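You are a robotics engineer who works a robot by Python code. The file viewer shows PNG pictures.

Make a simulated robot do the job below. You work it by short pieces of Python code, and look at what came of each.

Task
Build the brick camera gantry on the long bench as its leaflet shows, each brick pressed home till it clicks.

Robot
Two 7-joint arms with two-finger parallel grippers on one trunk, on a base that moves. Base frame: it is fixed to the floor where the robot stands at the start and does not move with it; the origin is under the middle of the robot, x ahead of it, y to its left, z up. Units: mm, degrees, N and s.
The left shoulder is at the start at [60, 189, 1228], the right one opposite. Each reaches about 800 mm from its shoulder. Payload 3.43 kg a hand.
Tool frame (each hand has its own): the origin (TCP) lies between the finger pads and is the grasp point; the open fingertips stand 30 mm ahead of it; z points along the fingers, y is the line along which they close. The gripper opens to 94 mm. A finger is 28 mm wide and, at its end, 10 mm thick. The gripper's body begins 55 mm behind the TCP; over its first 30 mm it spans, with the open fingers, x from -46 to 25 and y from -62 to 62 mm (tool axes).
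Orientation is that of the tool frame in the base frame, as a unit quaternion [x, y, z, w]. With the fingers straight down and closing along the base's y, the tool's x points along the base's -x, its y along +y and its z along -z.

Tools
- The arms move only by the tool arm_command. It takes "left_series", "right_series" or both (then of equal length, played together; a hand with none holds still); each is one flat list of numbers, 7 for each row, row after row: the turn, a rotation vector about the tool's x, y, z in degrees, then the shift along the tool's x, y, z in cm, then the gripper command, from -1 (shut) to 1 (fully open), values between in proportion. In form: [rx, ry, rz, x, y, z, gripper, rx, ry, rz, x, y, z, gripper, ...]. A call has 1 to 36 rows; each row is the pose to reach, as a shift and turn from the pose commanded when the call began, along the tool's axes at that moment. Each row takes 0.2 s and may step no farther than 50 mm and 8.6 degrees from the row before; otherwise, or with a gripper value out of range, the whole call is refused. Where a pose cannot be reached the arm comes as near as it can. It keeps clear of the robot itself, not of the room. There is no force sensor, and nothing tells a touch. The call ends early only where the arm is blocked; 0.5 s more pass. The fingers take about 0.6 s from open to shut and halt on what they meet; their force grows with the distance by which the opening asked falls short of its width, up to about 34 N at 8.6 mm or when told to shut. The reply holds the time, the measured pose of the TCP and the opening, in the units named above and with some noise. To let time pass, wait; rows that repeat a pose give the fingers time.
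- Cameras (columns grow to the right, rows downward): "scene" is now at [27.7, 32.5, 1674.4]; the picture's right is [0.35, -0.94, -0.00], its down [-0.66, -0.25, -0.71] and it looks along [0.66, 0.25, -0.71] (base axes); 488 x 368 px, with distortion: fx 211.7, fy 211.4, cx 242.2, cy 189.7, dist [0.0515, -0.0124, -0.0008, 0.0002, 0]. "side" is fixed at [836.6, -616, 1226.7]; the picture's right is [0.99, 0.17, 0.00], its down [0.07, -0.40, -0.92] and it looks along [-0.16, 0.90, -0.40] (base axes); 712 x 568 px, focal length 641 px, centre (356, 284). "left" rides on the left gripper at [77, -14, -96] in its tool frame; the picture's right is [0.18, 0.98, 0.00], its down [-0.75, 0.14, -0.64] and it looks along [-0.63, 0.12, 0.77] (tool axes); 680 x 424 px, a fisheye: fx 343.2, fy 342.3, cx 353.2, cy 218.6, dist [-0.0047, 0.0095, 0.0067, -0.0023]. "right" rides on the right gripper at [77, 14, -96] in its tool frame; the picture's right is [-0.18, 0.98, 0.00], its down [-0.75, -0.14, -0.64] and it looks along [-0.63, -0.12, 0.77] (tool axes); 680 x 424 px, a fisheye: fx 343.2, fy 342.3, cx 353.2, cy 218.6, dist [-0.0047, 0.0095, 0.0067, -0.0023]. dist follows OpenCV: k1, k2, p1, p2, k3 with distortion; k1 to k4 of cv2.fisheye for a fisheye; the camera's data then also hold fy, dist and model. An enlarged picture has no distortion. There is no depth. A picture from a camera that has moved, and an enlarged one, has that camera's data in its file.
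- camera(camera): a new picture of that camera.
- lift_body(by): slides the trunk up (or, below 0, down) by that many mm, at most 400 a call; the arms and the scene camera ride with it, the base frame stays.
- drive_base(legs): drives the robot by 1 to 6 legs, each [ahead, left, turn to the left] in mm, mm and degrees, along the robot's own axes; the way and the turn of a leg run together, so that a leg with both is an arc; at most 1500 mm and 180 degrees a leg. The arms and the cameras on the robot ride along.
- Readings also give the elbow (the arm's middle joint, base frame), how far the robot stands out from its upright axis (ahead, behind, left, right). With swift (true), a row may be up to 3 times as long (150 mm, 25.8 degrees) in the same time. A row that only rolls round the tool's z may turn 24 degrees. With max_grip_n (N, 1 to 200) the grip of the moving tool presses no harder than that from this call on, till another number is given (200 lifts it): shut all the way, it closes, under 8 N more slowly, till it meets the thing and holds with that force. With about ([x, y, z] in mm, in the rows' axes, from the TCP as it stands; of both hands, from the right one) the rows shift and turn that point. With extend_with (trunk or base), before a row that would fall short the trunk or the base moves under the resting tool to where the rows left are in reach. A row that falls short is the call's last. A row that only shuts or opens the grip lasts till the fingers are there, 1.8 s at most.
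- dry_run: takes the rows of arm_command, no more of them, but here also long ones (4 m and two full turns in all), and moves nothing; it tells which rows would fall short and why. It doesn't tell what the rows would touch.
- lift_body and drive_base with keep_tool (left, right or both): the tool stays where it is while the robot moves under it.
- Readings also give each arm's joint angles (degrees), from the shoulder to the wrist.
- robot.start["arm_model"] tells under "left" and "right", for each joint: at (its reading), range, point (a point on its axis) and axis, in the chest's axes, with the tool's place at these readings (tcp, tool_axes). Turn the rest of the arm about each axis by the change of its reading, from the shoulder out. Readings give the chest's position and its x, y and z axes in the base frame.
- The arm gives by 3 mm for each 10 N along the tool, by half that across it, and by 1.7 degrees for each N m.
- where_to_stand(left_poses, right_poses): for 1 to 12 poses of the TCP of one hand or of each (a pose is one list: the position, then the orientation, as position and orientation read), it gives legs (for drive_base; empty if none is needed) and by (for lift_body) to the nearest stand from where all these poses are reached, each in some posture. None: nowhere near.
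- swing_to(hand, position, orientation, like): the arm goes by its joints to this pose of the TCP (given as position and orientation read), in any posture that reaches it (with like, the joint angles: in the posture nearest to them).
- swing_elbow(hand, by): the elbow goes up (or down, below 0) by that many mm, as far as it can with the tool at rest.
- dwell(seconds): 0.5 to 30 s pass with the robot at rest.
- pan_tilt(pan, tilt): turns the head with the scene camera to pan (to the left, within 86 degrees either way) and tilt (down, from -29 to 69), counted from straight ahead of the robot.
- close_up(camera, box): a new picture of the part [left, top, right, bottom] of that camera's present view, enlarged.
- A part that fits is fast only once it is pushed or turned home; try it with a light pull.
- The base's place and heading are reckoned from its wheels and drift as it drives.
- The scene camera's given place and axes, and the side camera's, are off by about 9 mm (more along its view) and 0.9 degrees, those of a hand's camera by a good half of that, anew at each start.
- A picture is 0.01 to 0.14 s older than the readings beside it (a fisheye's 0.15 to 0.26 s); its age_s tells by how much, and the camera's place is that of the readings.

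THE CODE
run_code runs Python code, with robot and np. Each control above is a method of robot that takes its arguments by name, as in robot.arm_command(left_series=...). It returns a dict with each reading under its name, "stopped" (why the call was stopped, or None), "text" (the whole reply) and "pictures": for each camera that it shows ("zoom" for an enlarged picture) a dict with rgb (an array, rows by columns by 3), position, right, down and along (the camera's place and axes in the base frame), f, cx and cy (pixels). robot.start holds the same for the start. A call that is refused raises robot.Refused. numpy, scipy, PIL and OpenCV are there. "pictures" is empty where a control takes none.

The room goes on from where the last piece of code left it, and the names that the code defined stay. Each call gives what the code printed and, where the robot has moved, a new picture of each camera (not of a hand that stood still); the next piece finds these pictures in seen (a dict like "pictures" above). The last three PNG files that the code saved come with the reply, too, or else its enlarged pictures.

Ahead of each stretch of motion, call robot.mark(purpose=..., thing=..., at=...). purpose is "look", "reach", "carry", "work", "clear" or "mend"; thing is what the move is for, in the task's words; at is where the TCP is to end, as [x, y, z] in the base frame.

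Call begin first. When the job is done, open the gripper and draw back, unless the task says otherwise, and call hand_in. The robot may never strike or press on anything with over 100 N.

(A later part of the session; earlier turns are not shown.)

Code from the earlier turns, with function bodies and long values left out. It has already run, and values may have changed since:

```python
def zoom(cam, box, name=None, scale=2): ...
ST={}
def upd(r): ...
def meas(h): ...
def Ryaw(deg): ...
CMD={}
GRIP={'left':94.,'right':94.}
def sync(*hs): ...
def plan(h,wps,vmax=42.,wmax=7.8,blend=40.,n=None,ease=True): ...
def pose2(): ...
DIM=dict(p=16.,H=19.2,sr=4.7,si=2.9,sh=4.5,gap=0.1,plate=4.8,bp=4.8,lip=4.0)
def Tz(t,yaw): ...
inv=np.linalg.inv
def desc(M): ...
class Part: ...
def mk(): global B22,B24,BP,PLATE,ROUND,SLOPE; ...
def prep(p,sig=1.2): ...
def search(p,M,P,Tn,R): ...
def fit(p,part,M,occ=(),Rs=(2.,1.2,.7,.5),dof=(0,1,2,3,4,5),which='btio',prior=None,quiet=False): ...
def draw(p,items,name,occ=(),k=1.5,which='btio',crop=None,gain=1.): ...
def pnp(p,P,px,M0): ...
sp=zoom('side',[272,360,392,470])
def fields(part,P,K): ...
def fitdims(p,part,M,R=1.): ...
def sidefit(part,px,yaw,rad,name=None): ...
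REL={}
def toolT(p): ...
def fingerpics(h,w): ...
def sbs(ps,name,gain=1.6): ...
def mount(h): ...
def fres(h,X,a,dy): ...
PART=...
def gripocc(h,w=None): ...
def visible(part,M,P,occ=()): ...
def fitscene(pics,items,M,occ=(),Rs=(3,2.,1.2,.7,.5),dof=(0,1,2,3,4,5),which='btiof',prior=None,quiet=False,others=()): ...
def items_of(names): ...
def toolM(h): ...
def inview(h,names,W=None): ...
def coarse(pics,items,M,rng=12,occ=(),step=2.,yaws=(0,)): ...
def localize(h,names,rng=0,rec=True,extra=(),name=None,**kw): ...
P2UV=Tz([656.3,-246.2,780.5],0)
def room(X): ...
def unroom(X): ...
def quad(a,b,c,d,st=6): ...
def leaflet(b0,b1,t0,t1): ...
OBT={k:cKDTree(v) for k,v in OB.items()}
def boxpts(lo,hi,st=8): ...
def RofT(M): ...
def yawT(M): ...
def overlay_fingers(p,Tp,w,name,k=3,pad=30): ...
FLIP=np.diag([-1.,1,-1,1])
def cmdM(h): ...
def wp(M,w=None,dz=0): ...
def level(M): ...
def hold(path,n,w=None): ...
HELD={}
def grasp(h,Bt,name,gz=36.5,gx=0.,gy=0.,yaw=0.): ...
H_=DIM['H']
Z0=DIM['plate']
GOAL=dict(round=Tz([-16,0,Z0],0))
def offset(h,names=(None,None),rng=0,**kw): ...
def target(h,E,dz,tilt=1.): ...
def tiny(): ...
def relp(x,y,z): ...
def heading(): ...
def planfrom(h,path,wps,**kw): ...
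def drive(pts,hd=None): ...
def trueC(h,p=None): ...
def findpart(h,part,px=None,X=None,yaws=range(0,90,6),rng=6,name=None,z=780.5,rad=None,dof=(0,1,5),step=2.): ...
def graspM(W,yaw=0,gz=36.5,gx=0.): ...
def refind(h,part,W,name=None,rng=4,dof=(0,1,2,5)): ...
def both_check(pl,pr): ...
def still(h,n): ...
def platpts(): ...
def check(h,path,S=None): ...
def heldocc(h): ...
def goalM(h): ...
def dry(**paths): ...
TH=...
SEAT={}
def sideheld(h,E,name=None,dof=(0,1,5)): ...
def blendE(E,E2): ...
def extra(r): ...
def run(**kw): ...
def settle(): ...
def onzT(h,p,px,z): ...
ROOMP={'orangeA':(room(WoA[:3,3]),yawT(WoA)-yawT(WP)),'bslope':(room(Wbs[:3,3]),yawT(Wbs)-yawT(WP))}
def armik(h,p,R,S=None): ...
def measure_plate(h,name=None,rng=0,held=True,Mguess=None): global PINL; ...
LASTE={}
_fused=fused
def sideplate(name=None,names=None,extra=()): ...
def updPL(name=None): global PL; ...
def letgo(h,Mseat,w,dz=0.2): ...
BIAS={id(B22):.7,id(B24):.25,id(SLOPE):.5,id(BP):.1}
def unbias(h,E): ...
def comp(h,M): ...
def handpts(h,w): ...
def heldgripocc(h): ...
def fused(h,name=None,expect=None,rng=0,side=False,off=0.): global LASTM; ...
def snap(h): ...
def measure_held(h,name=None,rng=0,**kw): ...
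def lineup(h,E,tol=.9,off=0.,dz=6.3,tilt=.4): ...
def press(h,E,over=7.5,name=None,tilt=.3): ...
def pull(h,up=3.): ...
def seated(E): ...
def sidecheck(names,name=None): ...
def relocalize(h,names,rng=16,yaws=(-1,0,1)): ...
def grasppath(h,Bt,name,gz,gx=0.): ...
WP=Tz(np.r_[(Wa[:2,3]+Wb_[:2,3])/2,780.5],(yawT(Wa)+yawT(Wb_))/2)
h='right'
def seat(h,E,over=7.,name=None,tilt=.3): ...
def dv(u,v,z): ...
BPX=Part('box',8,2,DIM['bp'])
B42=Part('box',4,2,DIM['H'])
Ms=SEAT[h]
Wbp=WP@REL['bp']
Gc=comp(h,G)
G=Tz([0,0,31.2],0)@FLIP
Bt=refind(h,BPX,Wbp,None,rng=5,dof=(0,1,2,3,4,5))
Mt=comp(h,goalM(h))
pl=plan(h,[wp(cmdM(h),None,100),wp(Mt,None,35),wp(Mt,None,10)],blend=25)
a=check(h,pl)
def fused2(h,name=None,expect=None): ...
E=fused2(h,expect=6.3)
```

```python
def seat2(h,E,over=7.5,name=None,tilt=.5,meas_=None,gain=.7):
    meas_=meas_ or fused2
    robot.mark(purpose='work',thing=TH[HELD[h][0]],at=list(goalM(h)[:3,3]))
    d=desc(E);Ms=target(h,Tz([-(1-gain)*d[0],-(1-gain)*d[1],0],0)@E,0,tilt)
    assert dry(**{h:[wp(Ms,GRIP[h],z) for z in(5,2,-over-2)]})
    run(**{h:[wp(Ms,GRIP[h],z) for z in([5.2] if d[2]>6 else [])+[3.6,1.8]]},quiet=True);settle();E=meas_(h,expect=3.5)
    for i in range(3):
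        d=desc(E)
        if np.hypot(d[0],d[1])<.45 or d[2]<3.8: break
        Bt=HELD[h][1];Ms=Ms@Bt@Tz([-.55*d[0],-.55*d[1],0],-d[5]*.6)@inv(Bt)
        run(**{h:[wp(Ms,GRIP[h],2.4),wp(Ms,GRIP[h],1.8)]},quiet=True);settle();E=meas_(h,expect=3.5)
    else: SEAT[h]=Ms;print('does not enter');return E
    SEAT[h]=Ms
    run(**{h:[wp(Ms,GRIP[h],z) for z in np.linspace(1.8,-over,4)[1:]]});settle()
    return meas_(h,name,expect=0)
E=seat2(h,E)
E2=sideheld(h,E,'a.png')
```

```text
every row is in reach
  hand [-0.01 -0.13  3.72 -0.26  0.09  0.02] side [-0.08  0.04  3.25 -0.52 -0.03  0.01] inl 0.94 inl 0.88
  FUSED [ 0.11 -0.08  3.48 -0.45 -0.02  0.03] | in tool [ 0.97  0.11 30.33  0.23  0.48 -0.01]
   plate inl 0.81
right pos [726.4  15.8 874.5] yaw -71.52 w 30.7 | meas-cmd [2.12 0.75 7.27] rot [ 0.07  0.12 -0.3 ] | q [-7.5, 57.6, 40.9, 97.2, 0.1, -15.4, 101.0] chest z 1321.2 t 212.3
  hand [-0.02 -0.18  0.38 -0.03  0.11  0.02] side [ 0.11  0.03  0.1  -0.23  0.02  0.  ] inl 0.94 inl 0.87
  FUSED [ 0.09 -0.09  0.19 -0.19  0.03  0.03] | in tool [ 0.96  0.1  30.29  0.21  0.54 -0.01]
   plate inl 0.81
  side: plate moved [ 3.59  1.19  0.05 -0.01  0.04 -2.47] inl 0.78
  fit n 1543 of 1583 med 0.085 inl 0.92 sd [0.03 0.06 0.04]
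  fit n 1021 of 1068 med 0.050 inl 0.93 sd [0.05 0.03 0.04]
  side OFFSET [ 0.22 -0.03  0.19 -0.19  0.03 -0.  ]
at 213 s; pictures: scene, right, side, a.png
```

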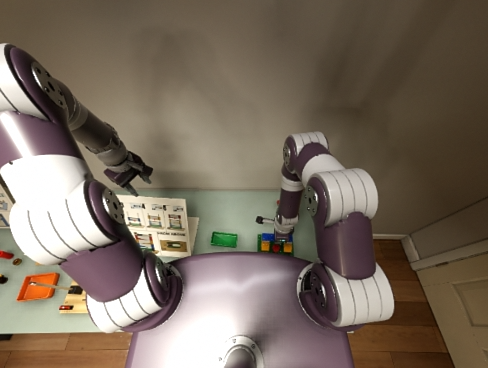

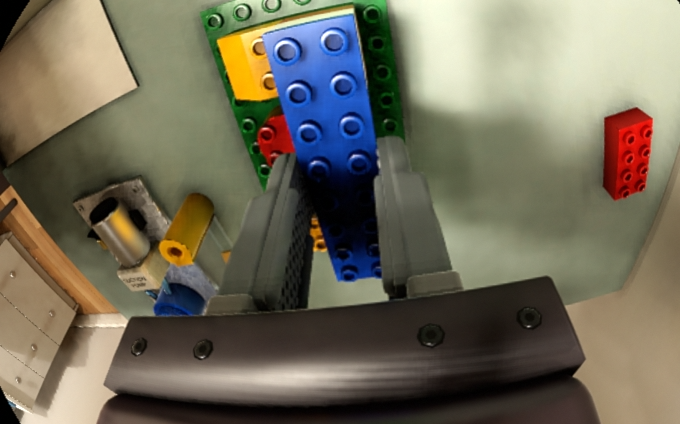

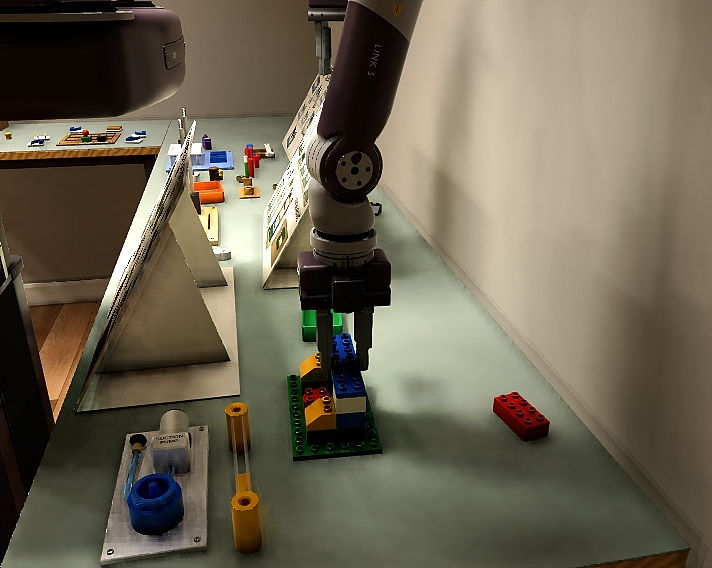

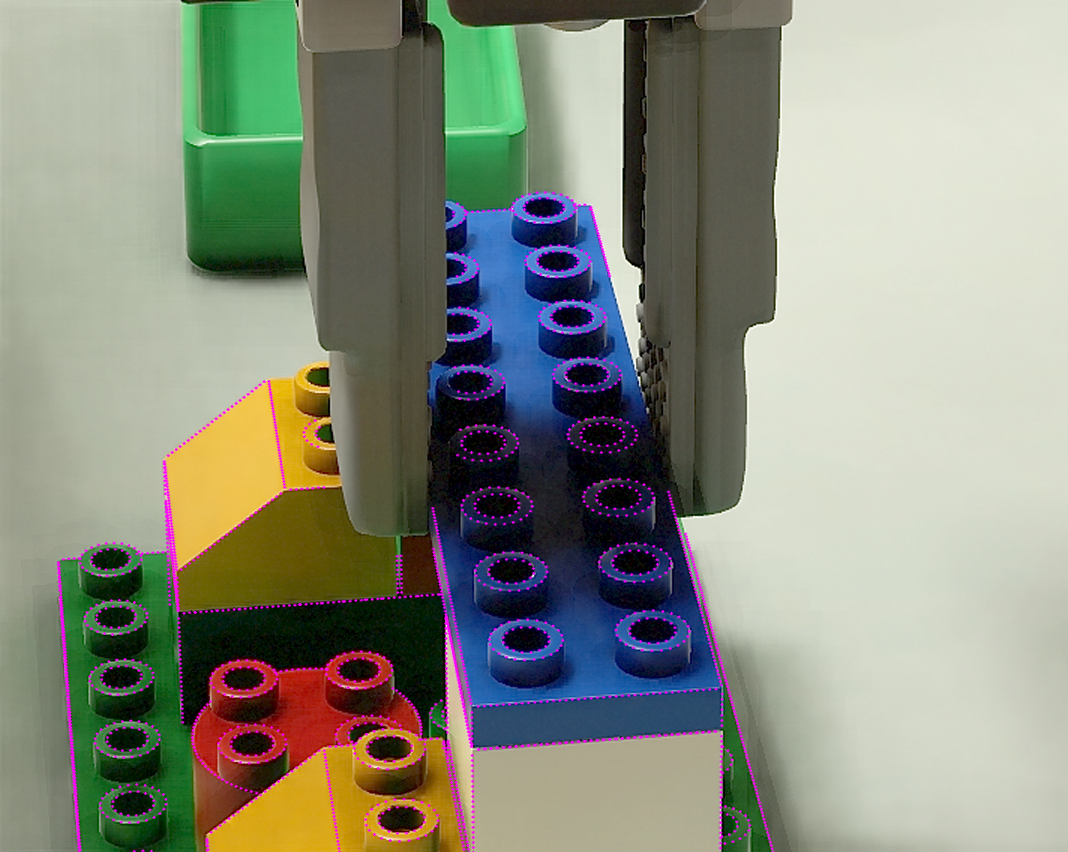

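```python
E,d=pull(h);assert seated(E) and d[2]>.6
Ms=SEAT[h];pl=letgo(h,Ms,46,dz=.6)
Wr=WP@REL['red24'];G=graspM(Wr,gz=37.5);Gc=G.copy();Gc[:3,3]+=dv(-4,2,0)
pl=planfrom(h,pl,[wp(Ms,48,28),(Gc[:3,3]+dv(-40,10,85),RofT(G),48),wp(Gc,48,36)],blend=40)
a=check(h,pl);check(h,pl+[wp(G,48)]);assert dry(right=pl+[wp(G,48,-3)]) and a>10
robot.mark(purpose='reach',thing='red 2x4 brick',at=list(G[:3,3]))
r=run(right=pl);settle()
Bt=refind(h,B42,Wr,'a.png',rng=6);updPL()
```

```text
side: plate moved [ 3.61  1.35 -0.07  0.    0.04 -2.47] inl 0.78
  offset [-0.05 -0.21  0.46  0.05  0.12  0.03] raw z 0.37 | in tool [ 0.96  0.1  30.29  0.22  0.53 -0.01] inl 0.87 0.82
  side: plate moved [ 3.53  1.92  1.99 -0.05  0.11 -2.45] inl 0.77
  plate rose [-0.1   0.57  2.06 -0.05  0.07  0.02]
right 10 rows; clearance {'gantry': 108, 'wall': 16, 'posts': 95} reach 505/594
right 11 rows; clearance {'gantry': 108, 'wall': 13, 'posts': 95} reach 528/594
every row is in reach
right pos [923.8  34.4 855.2] yaw -57.49 w 48.0 | meas-cmd [1.79 0.6  1.2 ] rot [-0.15  0.21 -0.14] | q [3.4, 76.2, 21.6, 62.3, 0.2, 20.1, 76.0] chest z 1321.7 t 217.3
right base [929.45  35.53 779.42   0.     0.   -57.49] room [ 875.73 -301.14  779.42] yaw -78.7 score 0.92
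  in tool [-1.98  5.77 75.66 -0.26  0.01  0.  ]
  side: plate moved [ 3.3   0.86  0.29 -0.02  0.04 -2.39] inl 0.85
at 218 s; pictures: scene, right, side, a.png
```

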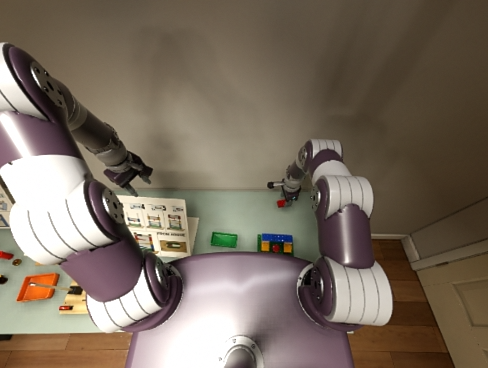

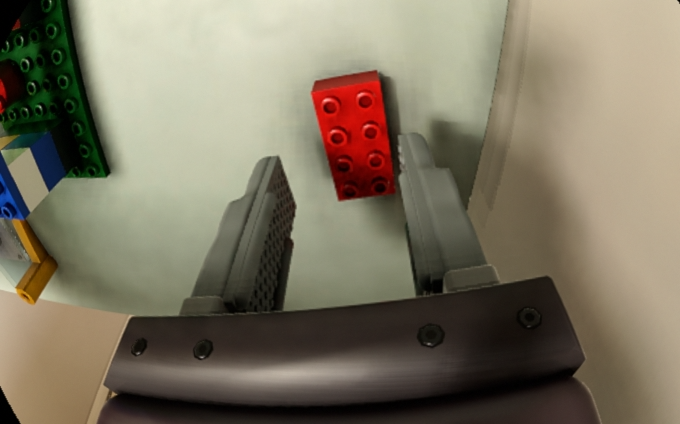

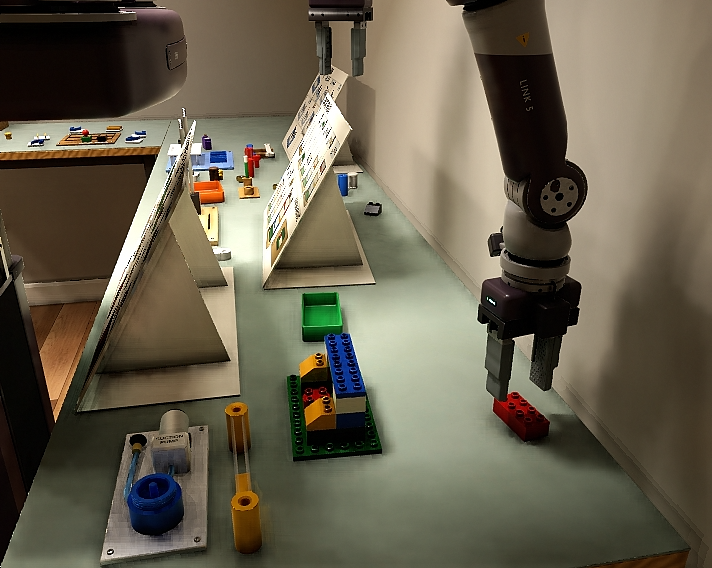

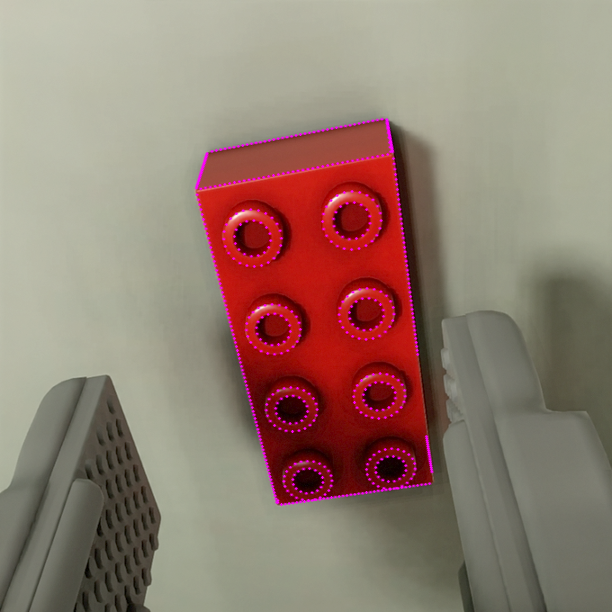

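```python
G=Tz([0,0,37],0)@FLIP;Mt=level(cmdM(h)@Bt@G);HELD[h]=('red24',inv(G))
run(right=hold(hold(plan(h,[wp(Mt,None,21),wp(Mt)],vmax=20,blend=6,n=4),1),1,0.));assert 28<ST['right_width']<34
measure_held(h,None,rng=2)
Mt=comp(h,goalM(h));Mt[:3,3]+=dv(2.5,1,0)
pl=plan(h,[(CMD[h][0]+dv(-20,0,95),),wp(Mt,None,38),wp(Mt,None,9)],blend=35)
a=check(h,pl[1:]);assert dry(right=pl) and a>7
robot.mark(purpose='carry',thing='red 2x4 brick',at=list(Mt[:3,3]))
r=run(right=pl);settle()
E=fused(h,None,rng=4);LASTE[h]=E;E=_fused(h,None,side=True);d=desc(E)
if np.hypot(d[0],d[1])>.9 or d[2]>8.5:
    run(right=plan(h,[wp(target(h,E,6.3,.6))],n=3),quiet=True);settle();E=fused2(h,expect=6.3)
d=desc(E);assert np.hypot(d[0],d[1])<2
E=seat2(h,E);E2=sideheld(h,E,'a.png')
if seated(E): E,d=pull(h)
```

```text
right pos [930.8  37.8 814.4] yaw -57.49 w 30.4 | meas-cmd [ 3.    2.65 -0.94] rot [-0.15  0.21 -0.14] | q [3.3, 86.9, 17.8, 52.6, 0.0, 22.9, 76.3] chest z 1321.7 t 220.0
  fit n 667 of 684 med 0.053 inl 0.88 sd [0.11 0.07 0.14 0.2  0.14 0.1 ]
  held red24 in tool [-0.07  0.11 34.69  0.15  0.16  0.02]
right 8 rows; clearance {'gantry': 113, 'wall': 16, 'posts': 118} reach 513/594
every row is in reach
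right pos [724.3  14.7 896.3] yaw -71.04 w 30.4 | meas-cmd [2.65 1.08 0.97] rot [-0.07 -0.09  0.08] | q [-7.3, 50.6, 45.2, 99.3, 0.0, -15.2, 100.6] chest z 1321.8 t 222.3
  offset [ 2.56 -2.09 12.3   0.18 -0.03  0.14] raw z 12.04 | in tool [ 0.16  0.12 34.53  0.22  0.34  0.05] inl 0.88 0.82
  hand [ 2.66 -2.06 12.13  0.28  0.01  0.17] side [ 2.26 -1.64 11.34  0.03 -0.17  0.24] inl 0.92 inl 0.89
  FUSED [ 2.92 -1.91 11.81  0.18 -0.17  0.3 ] | in tool [ 0.16  0.12 34.53  0.22  0.34  0.05]
  hand [-1.34 -0.87  4.96  0.33 -0.09 -0.25] side [-1.76 -0.6   4.55 -0.18 -0.28 -0.28] inl 0.93 inl 0.89
  FUSED [-1.25 -0.78  4.88  0.05 -0.23 -0.23] | in tool [ 0.11  0.12 34.53  0.22  0.26  0.03]
   plate inl 0.81
every row is in reach
  hand [-0.87  0.12  4.19  0.22 -0.35  0.04] side [-1.09  0.15  3.97 -0.31 -0.42  0.03] inl 0.92 inl 0.90
  FUSED [-0.83  0.1   4.14 -0.08 -0.41  0.02] | in tool [ 0.09  0.13 34.55  0.17  0.24  0.01]
   plate inl 0.80
  hand [-0.85  0.11  4.13  0.21 -0.41  0.03] side [-1.12  0.16  3.95 -0.3  -0.42  0.04] inl 0.93 inl 0.91
  FUSED [-0.84  0.11  4.12 -0.07 -0.42  0.02] | in tool [ 0.08  0.12 34.56  0.18  0.22 -0.  ]
   plate inl 0.80
  hand [-0.88  0.08  4.34  0.38 -0.31  0.14] side [-1.09  0.12  3.96 -0.25 -0.44  0.08] inl 0.92 inl 0.91
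  FUSED [-0.76  0.04  4.19  0.01 -0.41  0.1 ] | in tool [ 0.09  0.13 34.55  0.18  0.22 -0.01]
   plate inl 0.81
  hand [-0.86  0.04  4.34  0.43 -0.22  0.18] side [-1.1   0.09  3.99 -0.31 -0.36  0.09] inl 0.94 inl 0.91
  FUSED [-0.76 -0.    4.22 -0.02 -0.32  0.12] | in tool [ 0.09  0.13 34.55  0.18  0.22 -0.  ]
   plate inl 0.81
does not enter
  side: plate moved [ 3.21  0.79  0.03  0.01  0.04 -2.39] inl 0.80
  fit n 1898 of 1949 med 0.066 inl 0.94 sd [0.03 0.06 0.03]
  fit n 542 of 581 med 0.076 inl 0.92 sd [0.06 0.04 0.1 ]
  side OFFSET [-0.73  0.1   4.22 -0.02 -0.32  0.03]
at 228 s; pictures: scene, right, side, a.png
```

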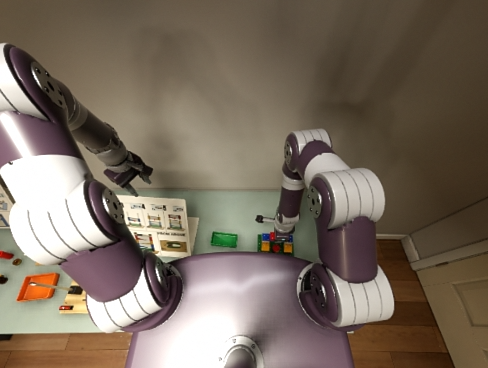

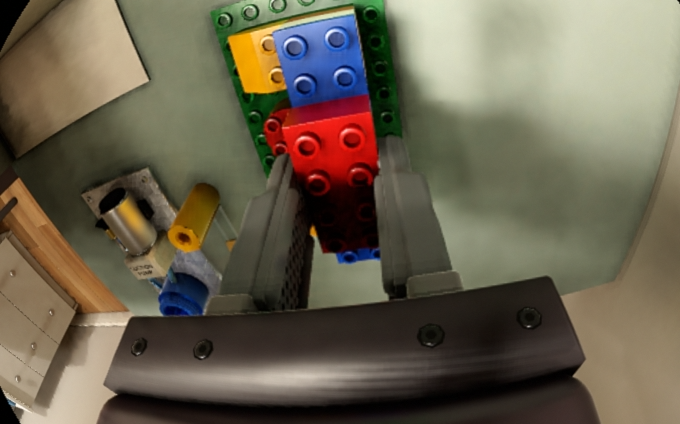

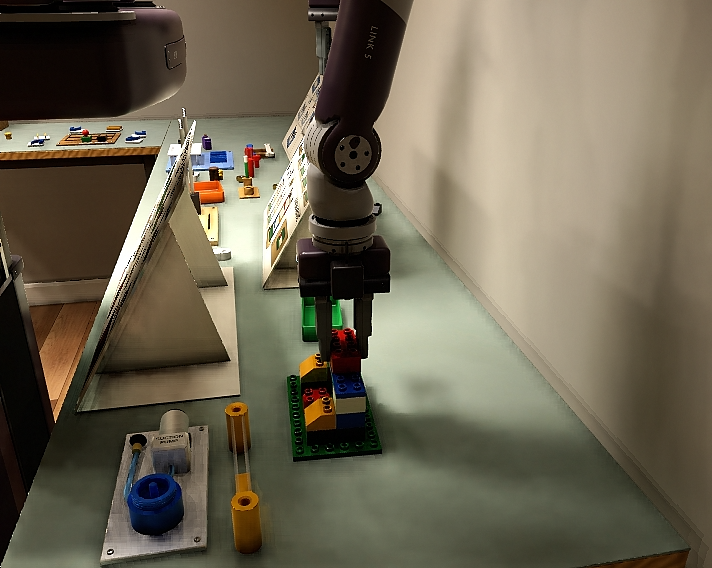

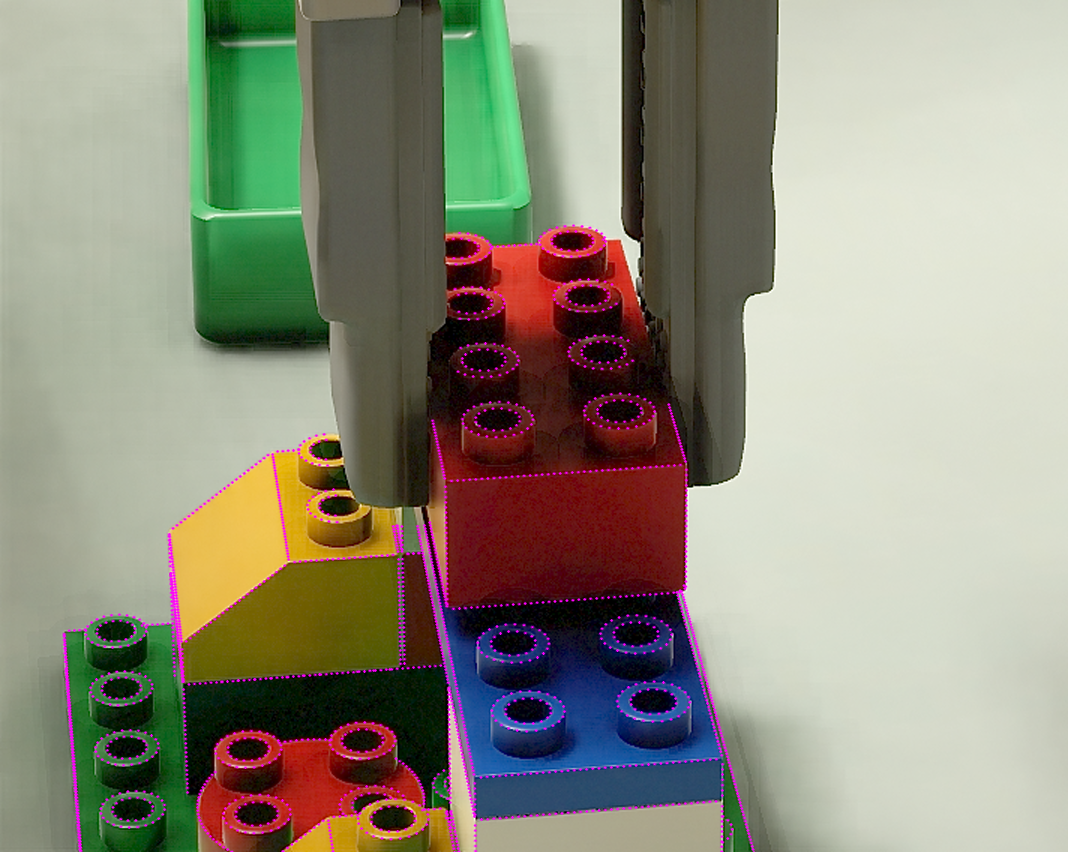

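```python
robot.mark(purpose='mend',thing='red 2x4 brick',at=list(goalM(h)[:3,3]))
Bt=HELD[h][1];Ms=SEAT[h]@Bt@Tz([-.4,0,0],0)@inv(Bt)
run(right=[wp(Ms,0,3.4),wp(Ms,0,4.8)]);settle();E=fused2(h,expect=4.2);tiny()
```

```text
right pos [725.2  16.6 888.5] yaw -71.36 w 30.4 | meas-cmd [ 1.68  1.22 -1.23] rot [-0.1  -0.1  -0.09] | q [-7.8, 52.2, 45.0, 97.6, -0.4, -14.9, 101.7] chest z 1321.7 t 229.0
  hand [-0.05  0.05  3.88  0.35  0.    0.06] side [-0.37  0.05  3.49 -0.33 -0.11  0.04] inl 0.93 inl 0.91
  FUSED [ 0.05 -0.01  3.76 -0.05 -0.09  0.03] | in tool [ 0.08  0.12 34.56  0.18  0.22 -0.01]
   plate inl 0.82
at 229 s; pictures: scene, side, z.png
```

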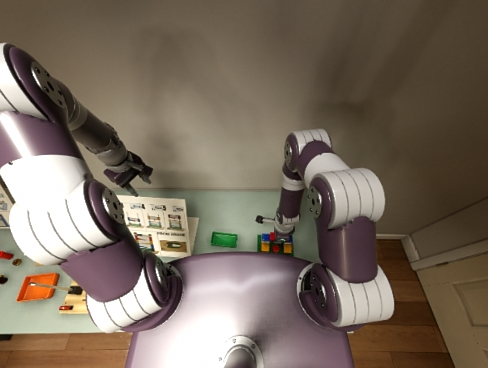

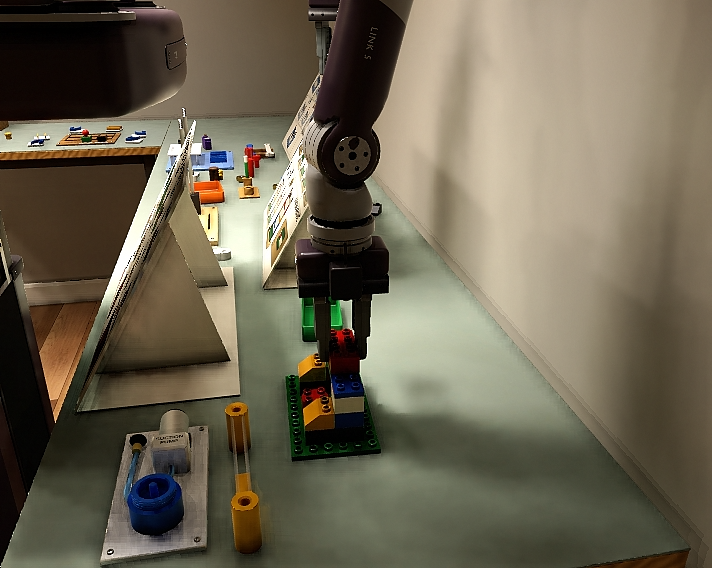

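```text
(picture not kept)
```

```python
robot.mark(purpose='work',thing='red 2x4 brick',at=list(goalM(h)[:3,3]))
Ms[2,3]+=1.0;SEAT[h]=Ms
run(right=[wp(Ms,0,z) for z in(1.5,-1.5,-4.5,-7.5)]);settle();E=fused2(h,expect=0);E2=sideheld(h,E,'a.png')
if seated(E): E,d=pull(h)
print(ROOMP['bslope'],'robot',room(pose2()[0]),heading()-yawT(WP))
Wbs,_,_=findpart('left',SLOPE,X=unroom(ROOMP['bslope'][0]),yaws=range(54,66,3),rng=10)
```

```text
right pos [723.2  16.1 885.2] yaw -71.36 w 30.4 | meas-cmd [-0.32  0.72  6.77] rot [-0.16 -0.2  -0.09] | q [-7.8, 53.2, 45.0, 96.7, -0.3, -14.9, 101.5] chest z 1321.3 t 230.5
  hand [-0.04  0.05  0.2   0.32  0.02  0.06] side [ 0.07  0.05  0.08 -0.24 -0.12  0.01] inl 0.93 inl 0.91
  FUSED [ 0.05  0.02  0.1  -0.01 -0.08  0.02] | in tool [ 0.07  0.12 34.57  0.17  0.31  0.01]
   plate inl 0.82
  side: plate moved [ 1.72  1.64  0.01  0.    0.04 -2.32] inl 0.79
  fit n 1910 of 1936 med 0.073 inl 0.93 sd [0.03 0.06 0.03]
  fit n 484 of 514 med 0.077 inl 0.93 sd [0.06 0.04 0.09]
  side OFFSET [ 0.04  0.09  0.1  -0.01 -0.08 -0.02]
  side: plate moved [ 1.72  1.68 -0.03 -0.    0.04 -2.32] inl 0.79
  offset [-0.16  0.01  0.4   0.12  0.    0.02] raw z 0.14 | in tool [ 0.07  0.12 34.57  0.18  0.3   0.01] inl 0.89 0.83
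  side: plate moved [ 2.7   1.31  3.08  0.09  0.09 -2.31] inl 0.77
  plate rose [ 1.   -0.34  3.1   0.1   0.05  0.01]
(array([872.73, 504.62, 780.5 ]), np.float64(59.07986527613802)) robot [374.58 -92.35   0.  ] 0.9408046025017285
left base [636.71 787.5  780.5    0.     0.    80.55] room [875.57 505.8  780.5 ] yaw 59.3 score 0.78
at 232 s; pictures: scene, side, a.png
```

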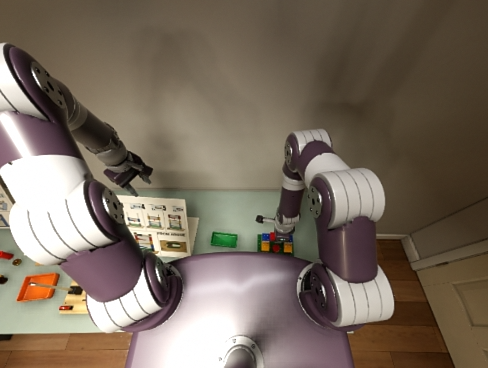

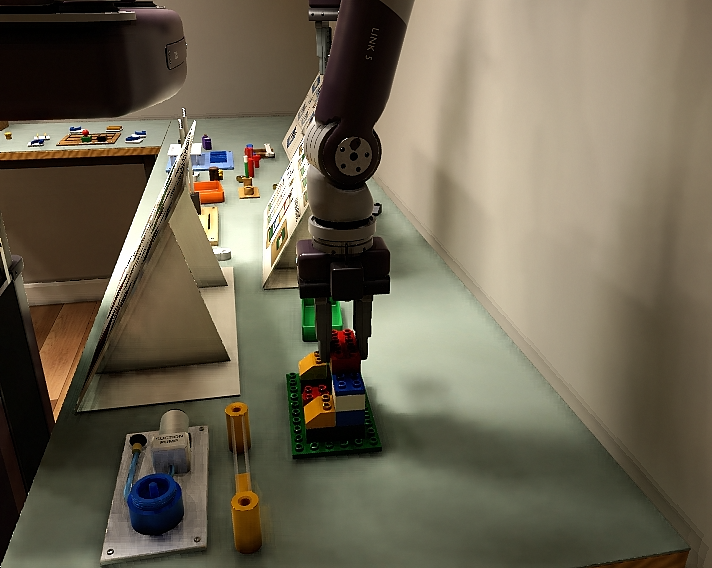

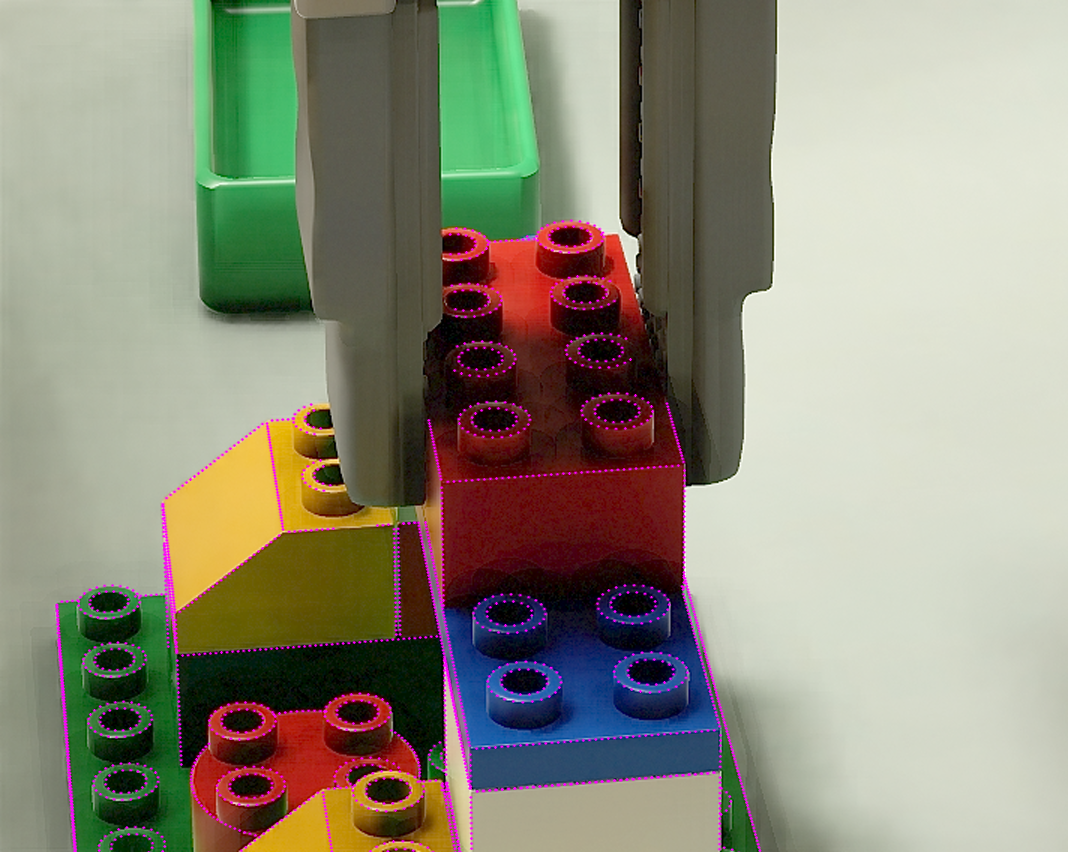

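```python
Ms=SEAT[h];pl=letgo(h,Ms,46,dz=.3);tp=relp(340,-400,1140)
pl=planfrom(h,pl,[wp(Ms,48,55),(tp,Ryaw(heading()-45),60)],blend=45)
a=check(h,pl);assert dry(right=pl) and a>15
robot.mark(purpose='clear',thing='red 2x4 brick',at=list(tp))
r=run(right=pl);updPL();sidecheck(['bp','red24'],'a.png')
Cs=P2UV@inv(sp['M']);pS=robot.camera(camera='side')['pictures']['side']
def sideon(px,axis,val):
    d=Cs[:3,:3]@np.array([(px[0]-pS['cx'])/pS['f'],(px[1]-pS['cy'])/pS['f'],1]);return Cs[:3,3]+d*(val-Cs[axis,3])/d[axis]
print('chest plate bottom',sideon((60,116),1,-327),sideon((60,116),1,-280),'column front',sideon((24,258),1,0),'leaflet top',sideon((191,166),1,-188),'bench edge',sideon((50,440),2,780.5))
G=graspM(Wbs,gz=37)
print(robot.where_to_stand(left_poses=[list(G[:3,3]+[0,0,z])+list(RofT(G).as_quat()) for z in(-3,40,290)])['text'])
for u_,v_,z_ in[(385,45,1321),(385,45,1296),(390,60,1296)]:
    print(u_,v_,z_,armik('left',G[:3,3],RofT(G),unroom([u_+58,v_+188,z_]))[3])
```

```text
right 13 rows; clearance {'gantry': 114, 'posts': 97} reach 351/594
every row is in reach
right pos [ 852.9 -194.6 1141.4] yaw -22.73 w 59.8 | meas-cmd [ 0.27 -1.12  1.4 ] rot [ 0.11 -0.02  0.07] | q [37.0, 19.8, 22.5, 108.1, 0.4, 29.6, 7.6] chest z 1321.1 t 235.6
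  side: plate moved [ 1.92  0.84  0.22 -0.02  0.07 -2.15] inl 0.85
  side: plate moved [ 1.92  0.83  0.23 -0.03  0.07 -2.15] inl 0.85
   bp height error 0.07 inl 0.90
   red24 height error 0.13 inl 0.93
chest plate bottom [ 440.62 -327.   1144.88] [ 428.94 -280.   1137.64] column front [281.14   0.   909.36] leaflet top [ 525.51 -188.   1068.91] bench edge [ 346.33 -237.97  780.5 ]
legs: None
by: None
385 45 1321 592.1465374826739
385 45 1296 579.9461370271551
390 60 1296 569.2782871917512
at 236 s; pictures: scene, right, side, a.png
```

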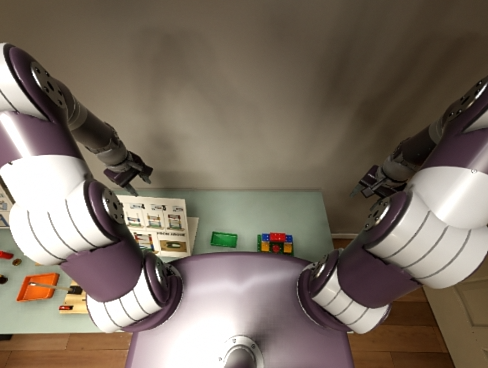

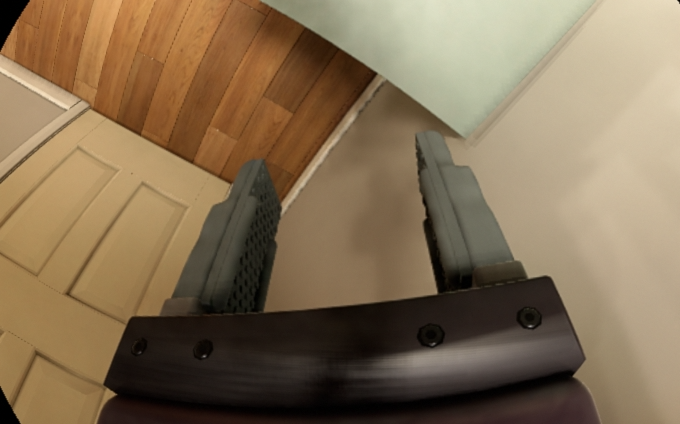

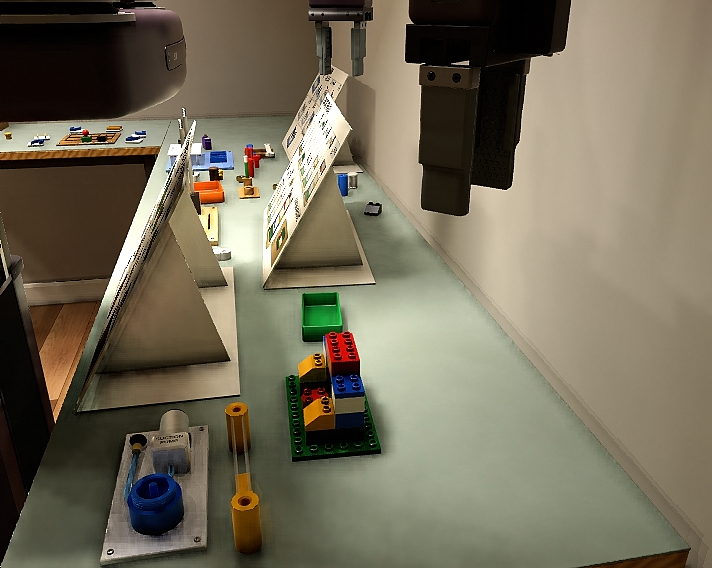

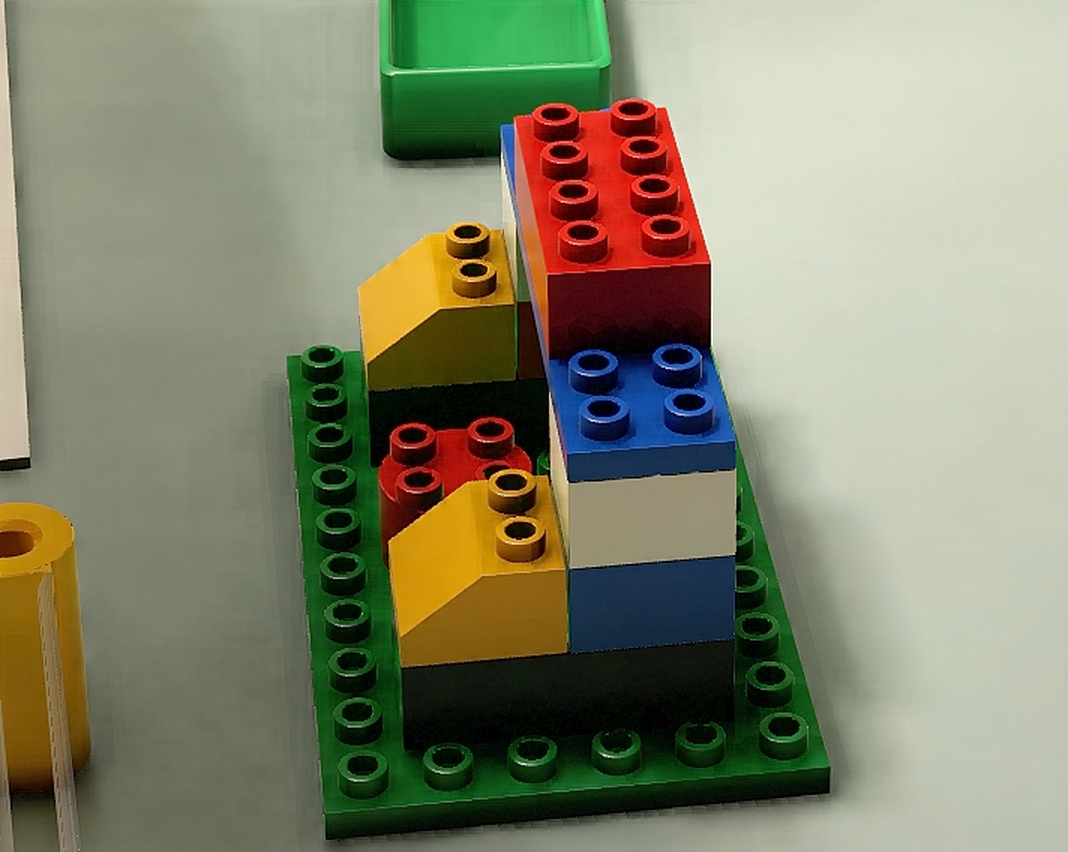

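```python
robot.mark(purpose='reach',thing='black slope brick',at=list(G[:3,3]))
r=drive([(388,58)],hd=0);STAND=6;extra(r);h='left'
Wbs,_,_=findpart('left',SLOPE,X=unroom(ROOMP['bslope'][0]),yaws=range(54,66,3),rng=12,name='a.png')
pL=robot.camera(camera='left')['pictures']['left']
G=graspM(Wbs,gz=37.5,gx=0);Gc=G.copy();Gc[:3,3]+=dv(-5,0,0)
pl=plan(h,[(unroom([850,480,1125]),RofT(G),48),(Gc[:3,3]+dv(-6,-4,190),),wp(Gc,47,62)],blend=45)
a=check(h,pl);ok=dry(left=pl);print(room(CMD[h][0]))
```

```text
legs [[14.7, 150.2, -0.9]]
stopped None robot [385.65  53.03   0.  ] heading -0.05919539749827152 t 237.5
left base [636.64 788.88 780.5    0.     0.    80.33] room [876.   507.11 780.5 ] yaw 59.1 score 0.67
left 11 rows; clearance {'disc': 32, 'wall': 12} reach 550/594
every row is in reach
[ 780.01  394.26 1141.1 ]
at 237 s; pictures: scene, right, left, side, a.png
```

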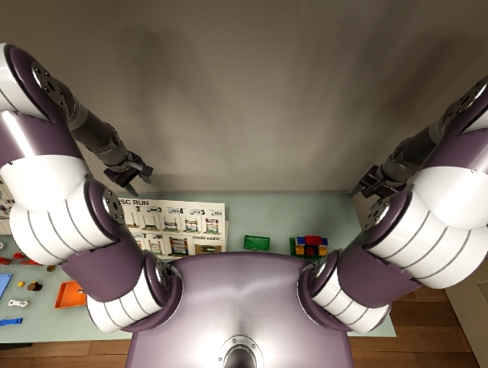

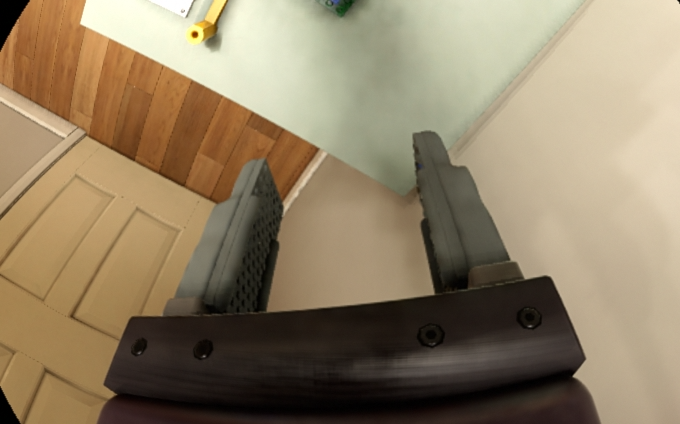

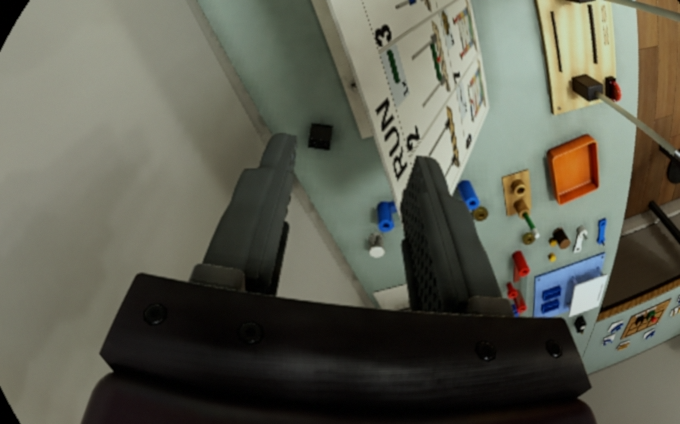

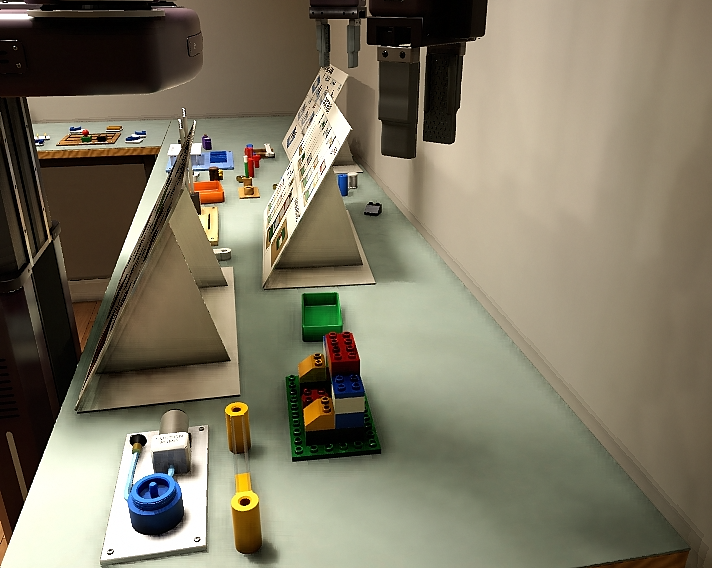

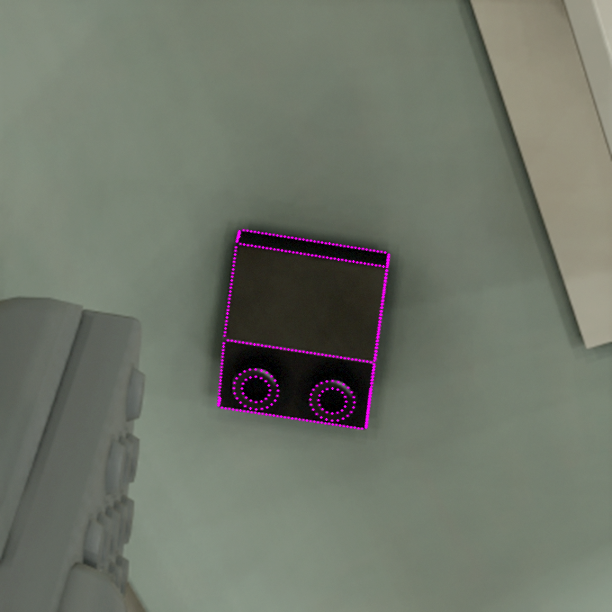

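```python
r=run(left=pl);extra(r)
print('elbow',room(ST['left_elbow']))
def forearm_clear(h,dz=0):
    p,R=meas(h);Wr=p-205*R.as_matrix()[:,2];q=ST[h+'_joint angles'];el=np.radians(90-q[5]);d=np.array(ST[h+'_elbow'])-Wr;e=np.r_[d[:2]/np.linalg.norm(d[:2]),0]
    F=Wr+np.linspace(0,240,40)[:,None]*(e*np.cos(el)+[0,0,np.sin(el)])+[0,0,dz];return OBT['disc'].query(room(F))[0].min()-42
print('forearm clearance now, after going down',forearm_clear(h),forearm_clear(h,-62))
zoom('side',[290,20,430,240],'a.png',1.3)
```

```text
left pos [629.3 788.7 877.6] yaw 80.43 w 47.5 | meas-cmd [-2.68  1.64 -2.4 ] rot [-0.07  0.09  0.1 ] | q [32.1, 87.4, 4.0, 54.8, 0.1, 33.9, 26.9] chest z 1321.2 t 240.6
elbow [ 716.1   412.58 1288.8 ]
forearm clearance now, after going down 55.93341254516886 26.21214388661184
at 241 s; pictures: scene, left, side, a.png
```

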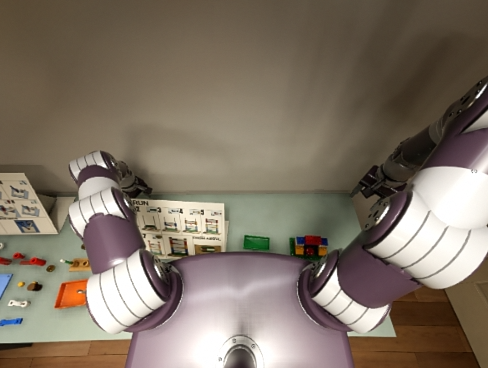

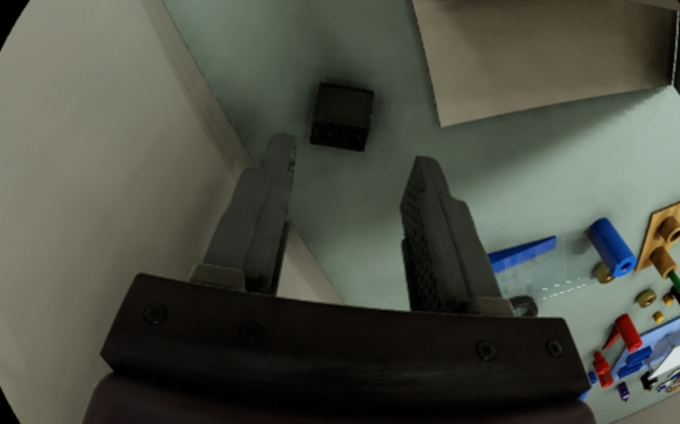

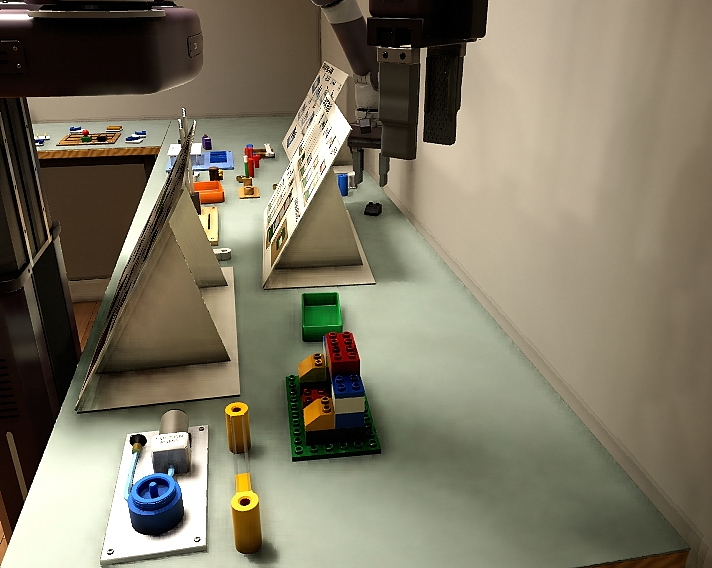

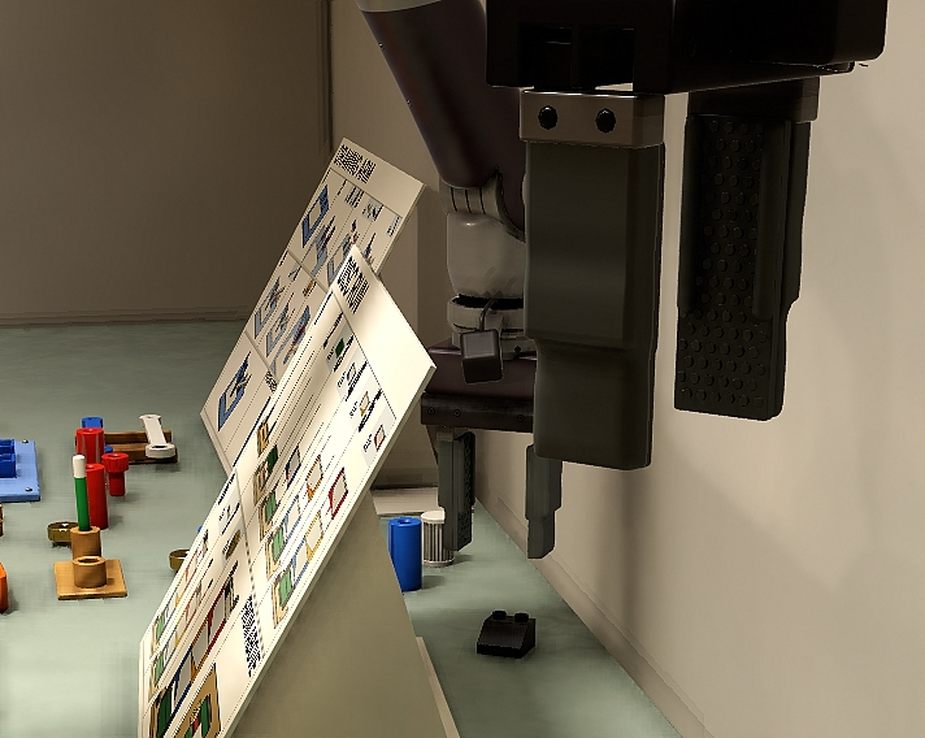

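```python
r=upd(robot.lift_body(by=-30));extra(r);settle();sync()
Bt=refind(h,SLOPE,Wbs,None,rng=6)
Gs=Tz([0,0,37.5],0)@FLIP;Mt=level(cmdM(h)@Bt@Gs)
pl=plan(h,[wp(Mt,46,21),wp(Mt,44)],vmax=16,blend=6,n=4);assert dry(left=pl)
run(left=pl);settle();print('forearm',forearm_clear(h))
Bt=refind(h,SLOPE,Wbs,'a.png',rng=4);z=desc(Bt)[2]
Mt=cmdM(h)
if z<35.6 or z>39: Mt[2,3]+=37-z;run(left=[wp(Mt,44.)],quiet=True);Bt=Bt@Tz([0,0,z-37],0)
run(left=[wp(Mt,0.)]);assert 28<ST['left_width']<34
HELD[h]=('bslope',Bt);measure_held(h,'b.png',rng=2);
```

```text
left base [635.85 785.03 779.97   0.     0.    80.21] room [873.87 503.81 779.97] yaw 58.9 score 0.86
  in tool [ 1.93 -6.46 68.02  0.07 -0.09  0.23]
every row is in reach
left pos [634.  784.5 816.6] yaw 80.34 w 44.6 | meas-cmd [-1.85 -0.53 -0.87] rot [-0.03 -0.32  0.14] | q [31.5, 95.6, 0.6, 48.7, 0.5, 34.9, 27.1] chest z 1291.3 t 243.4
forearm 27.19789576727395
left base [635.8  787.19 780.12  -0.    -0.    80.22] room [874.61 505.84 780.12] yaw 59.0 score 0.33
  in tool [-2.92 -1.02 36.59 -0.32  0.03  0.12]
left pos [633.8 784.8 816.6] yaw 80.34 w 30.7 | meas-cmd [-2.05 -0.23 -0.87] rot [-0.1  -0.24  0.14] | q [31.6, 95.7, 0.6, 48.5, 0.5, 35.1, 27.1] chest z 1291.3 t 244.4
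  fit n 318 of 348 med 0.062 inl 0.90 sd [0.12 0.12 0.16 0.47 0.31 0.37]
  held bslope in tool [ 0.37 -0.03 36.77 -0.43  0.18  0.1 ]
at 244 s; pictures: scene, right, left, side, a.png, b.png
```

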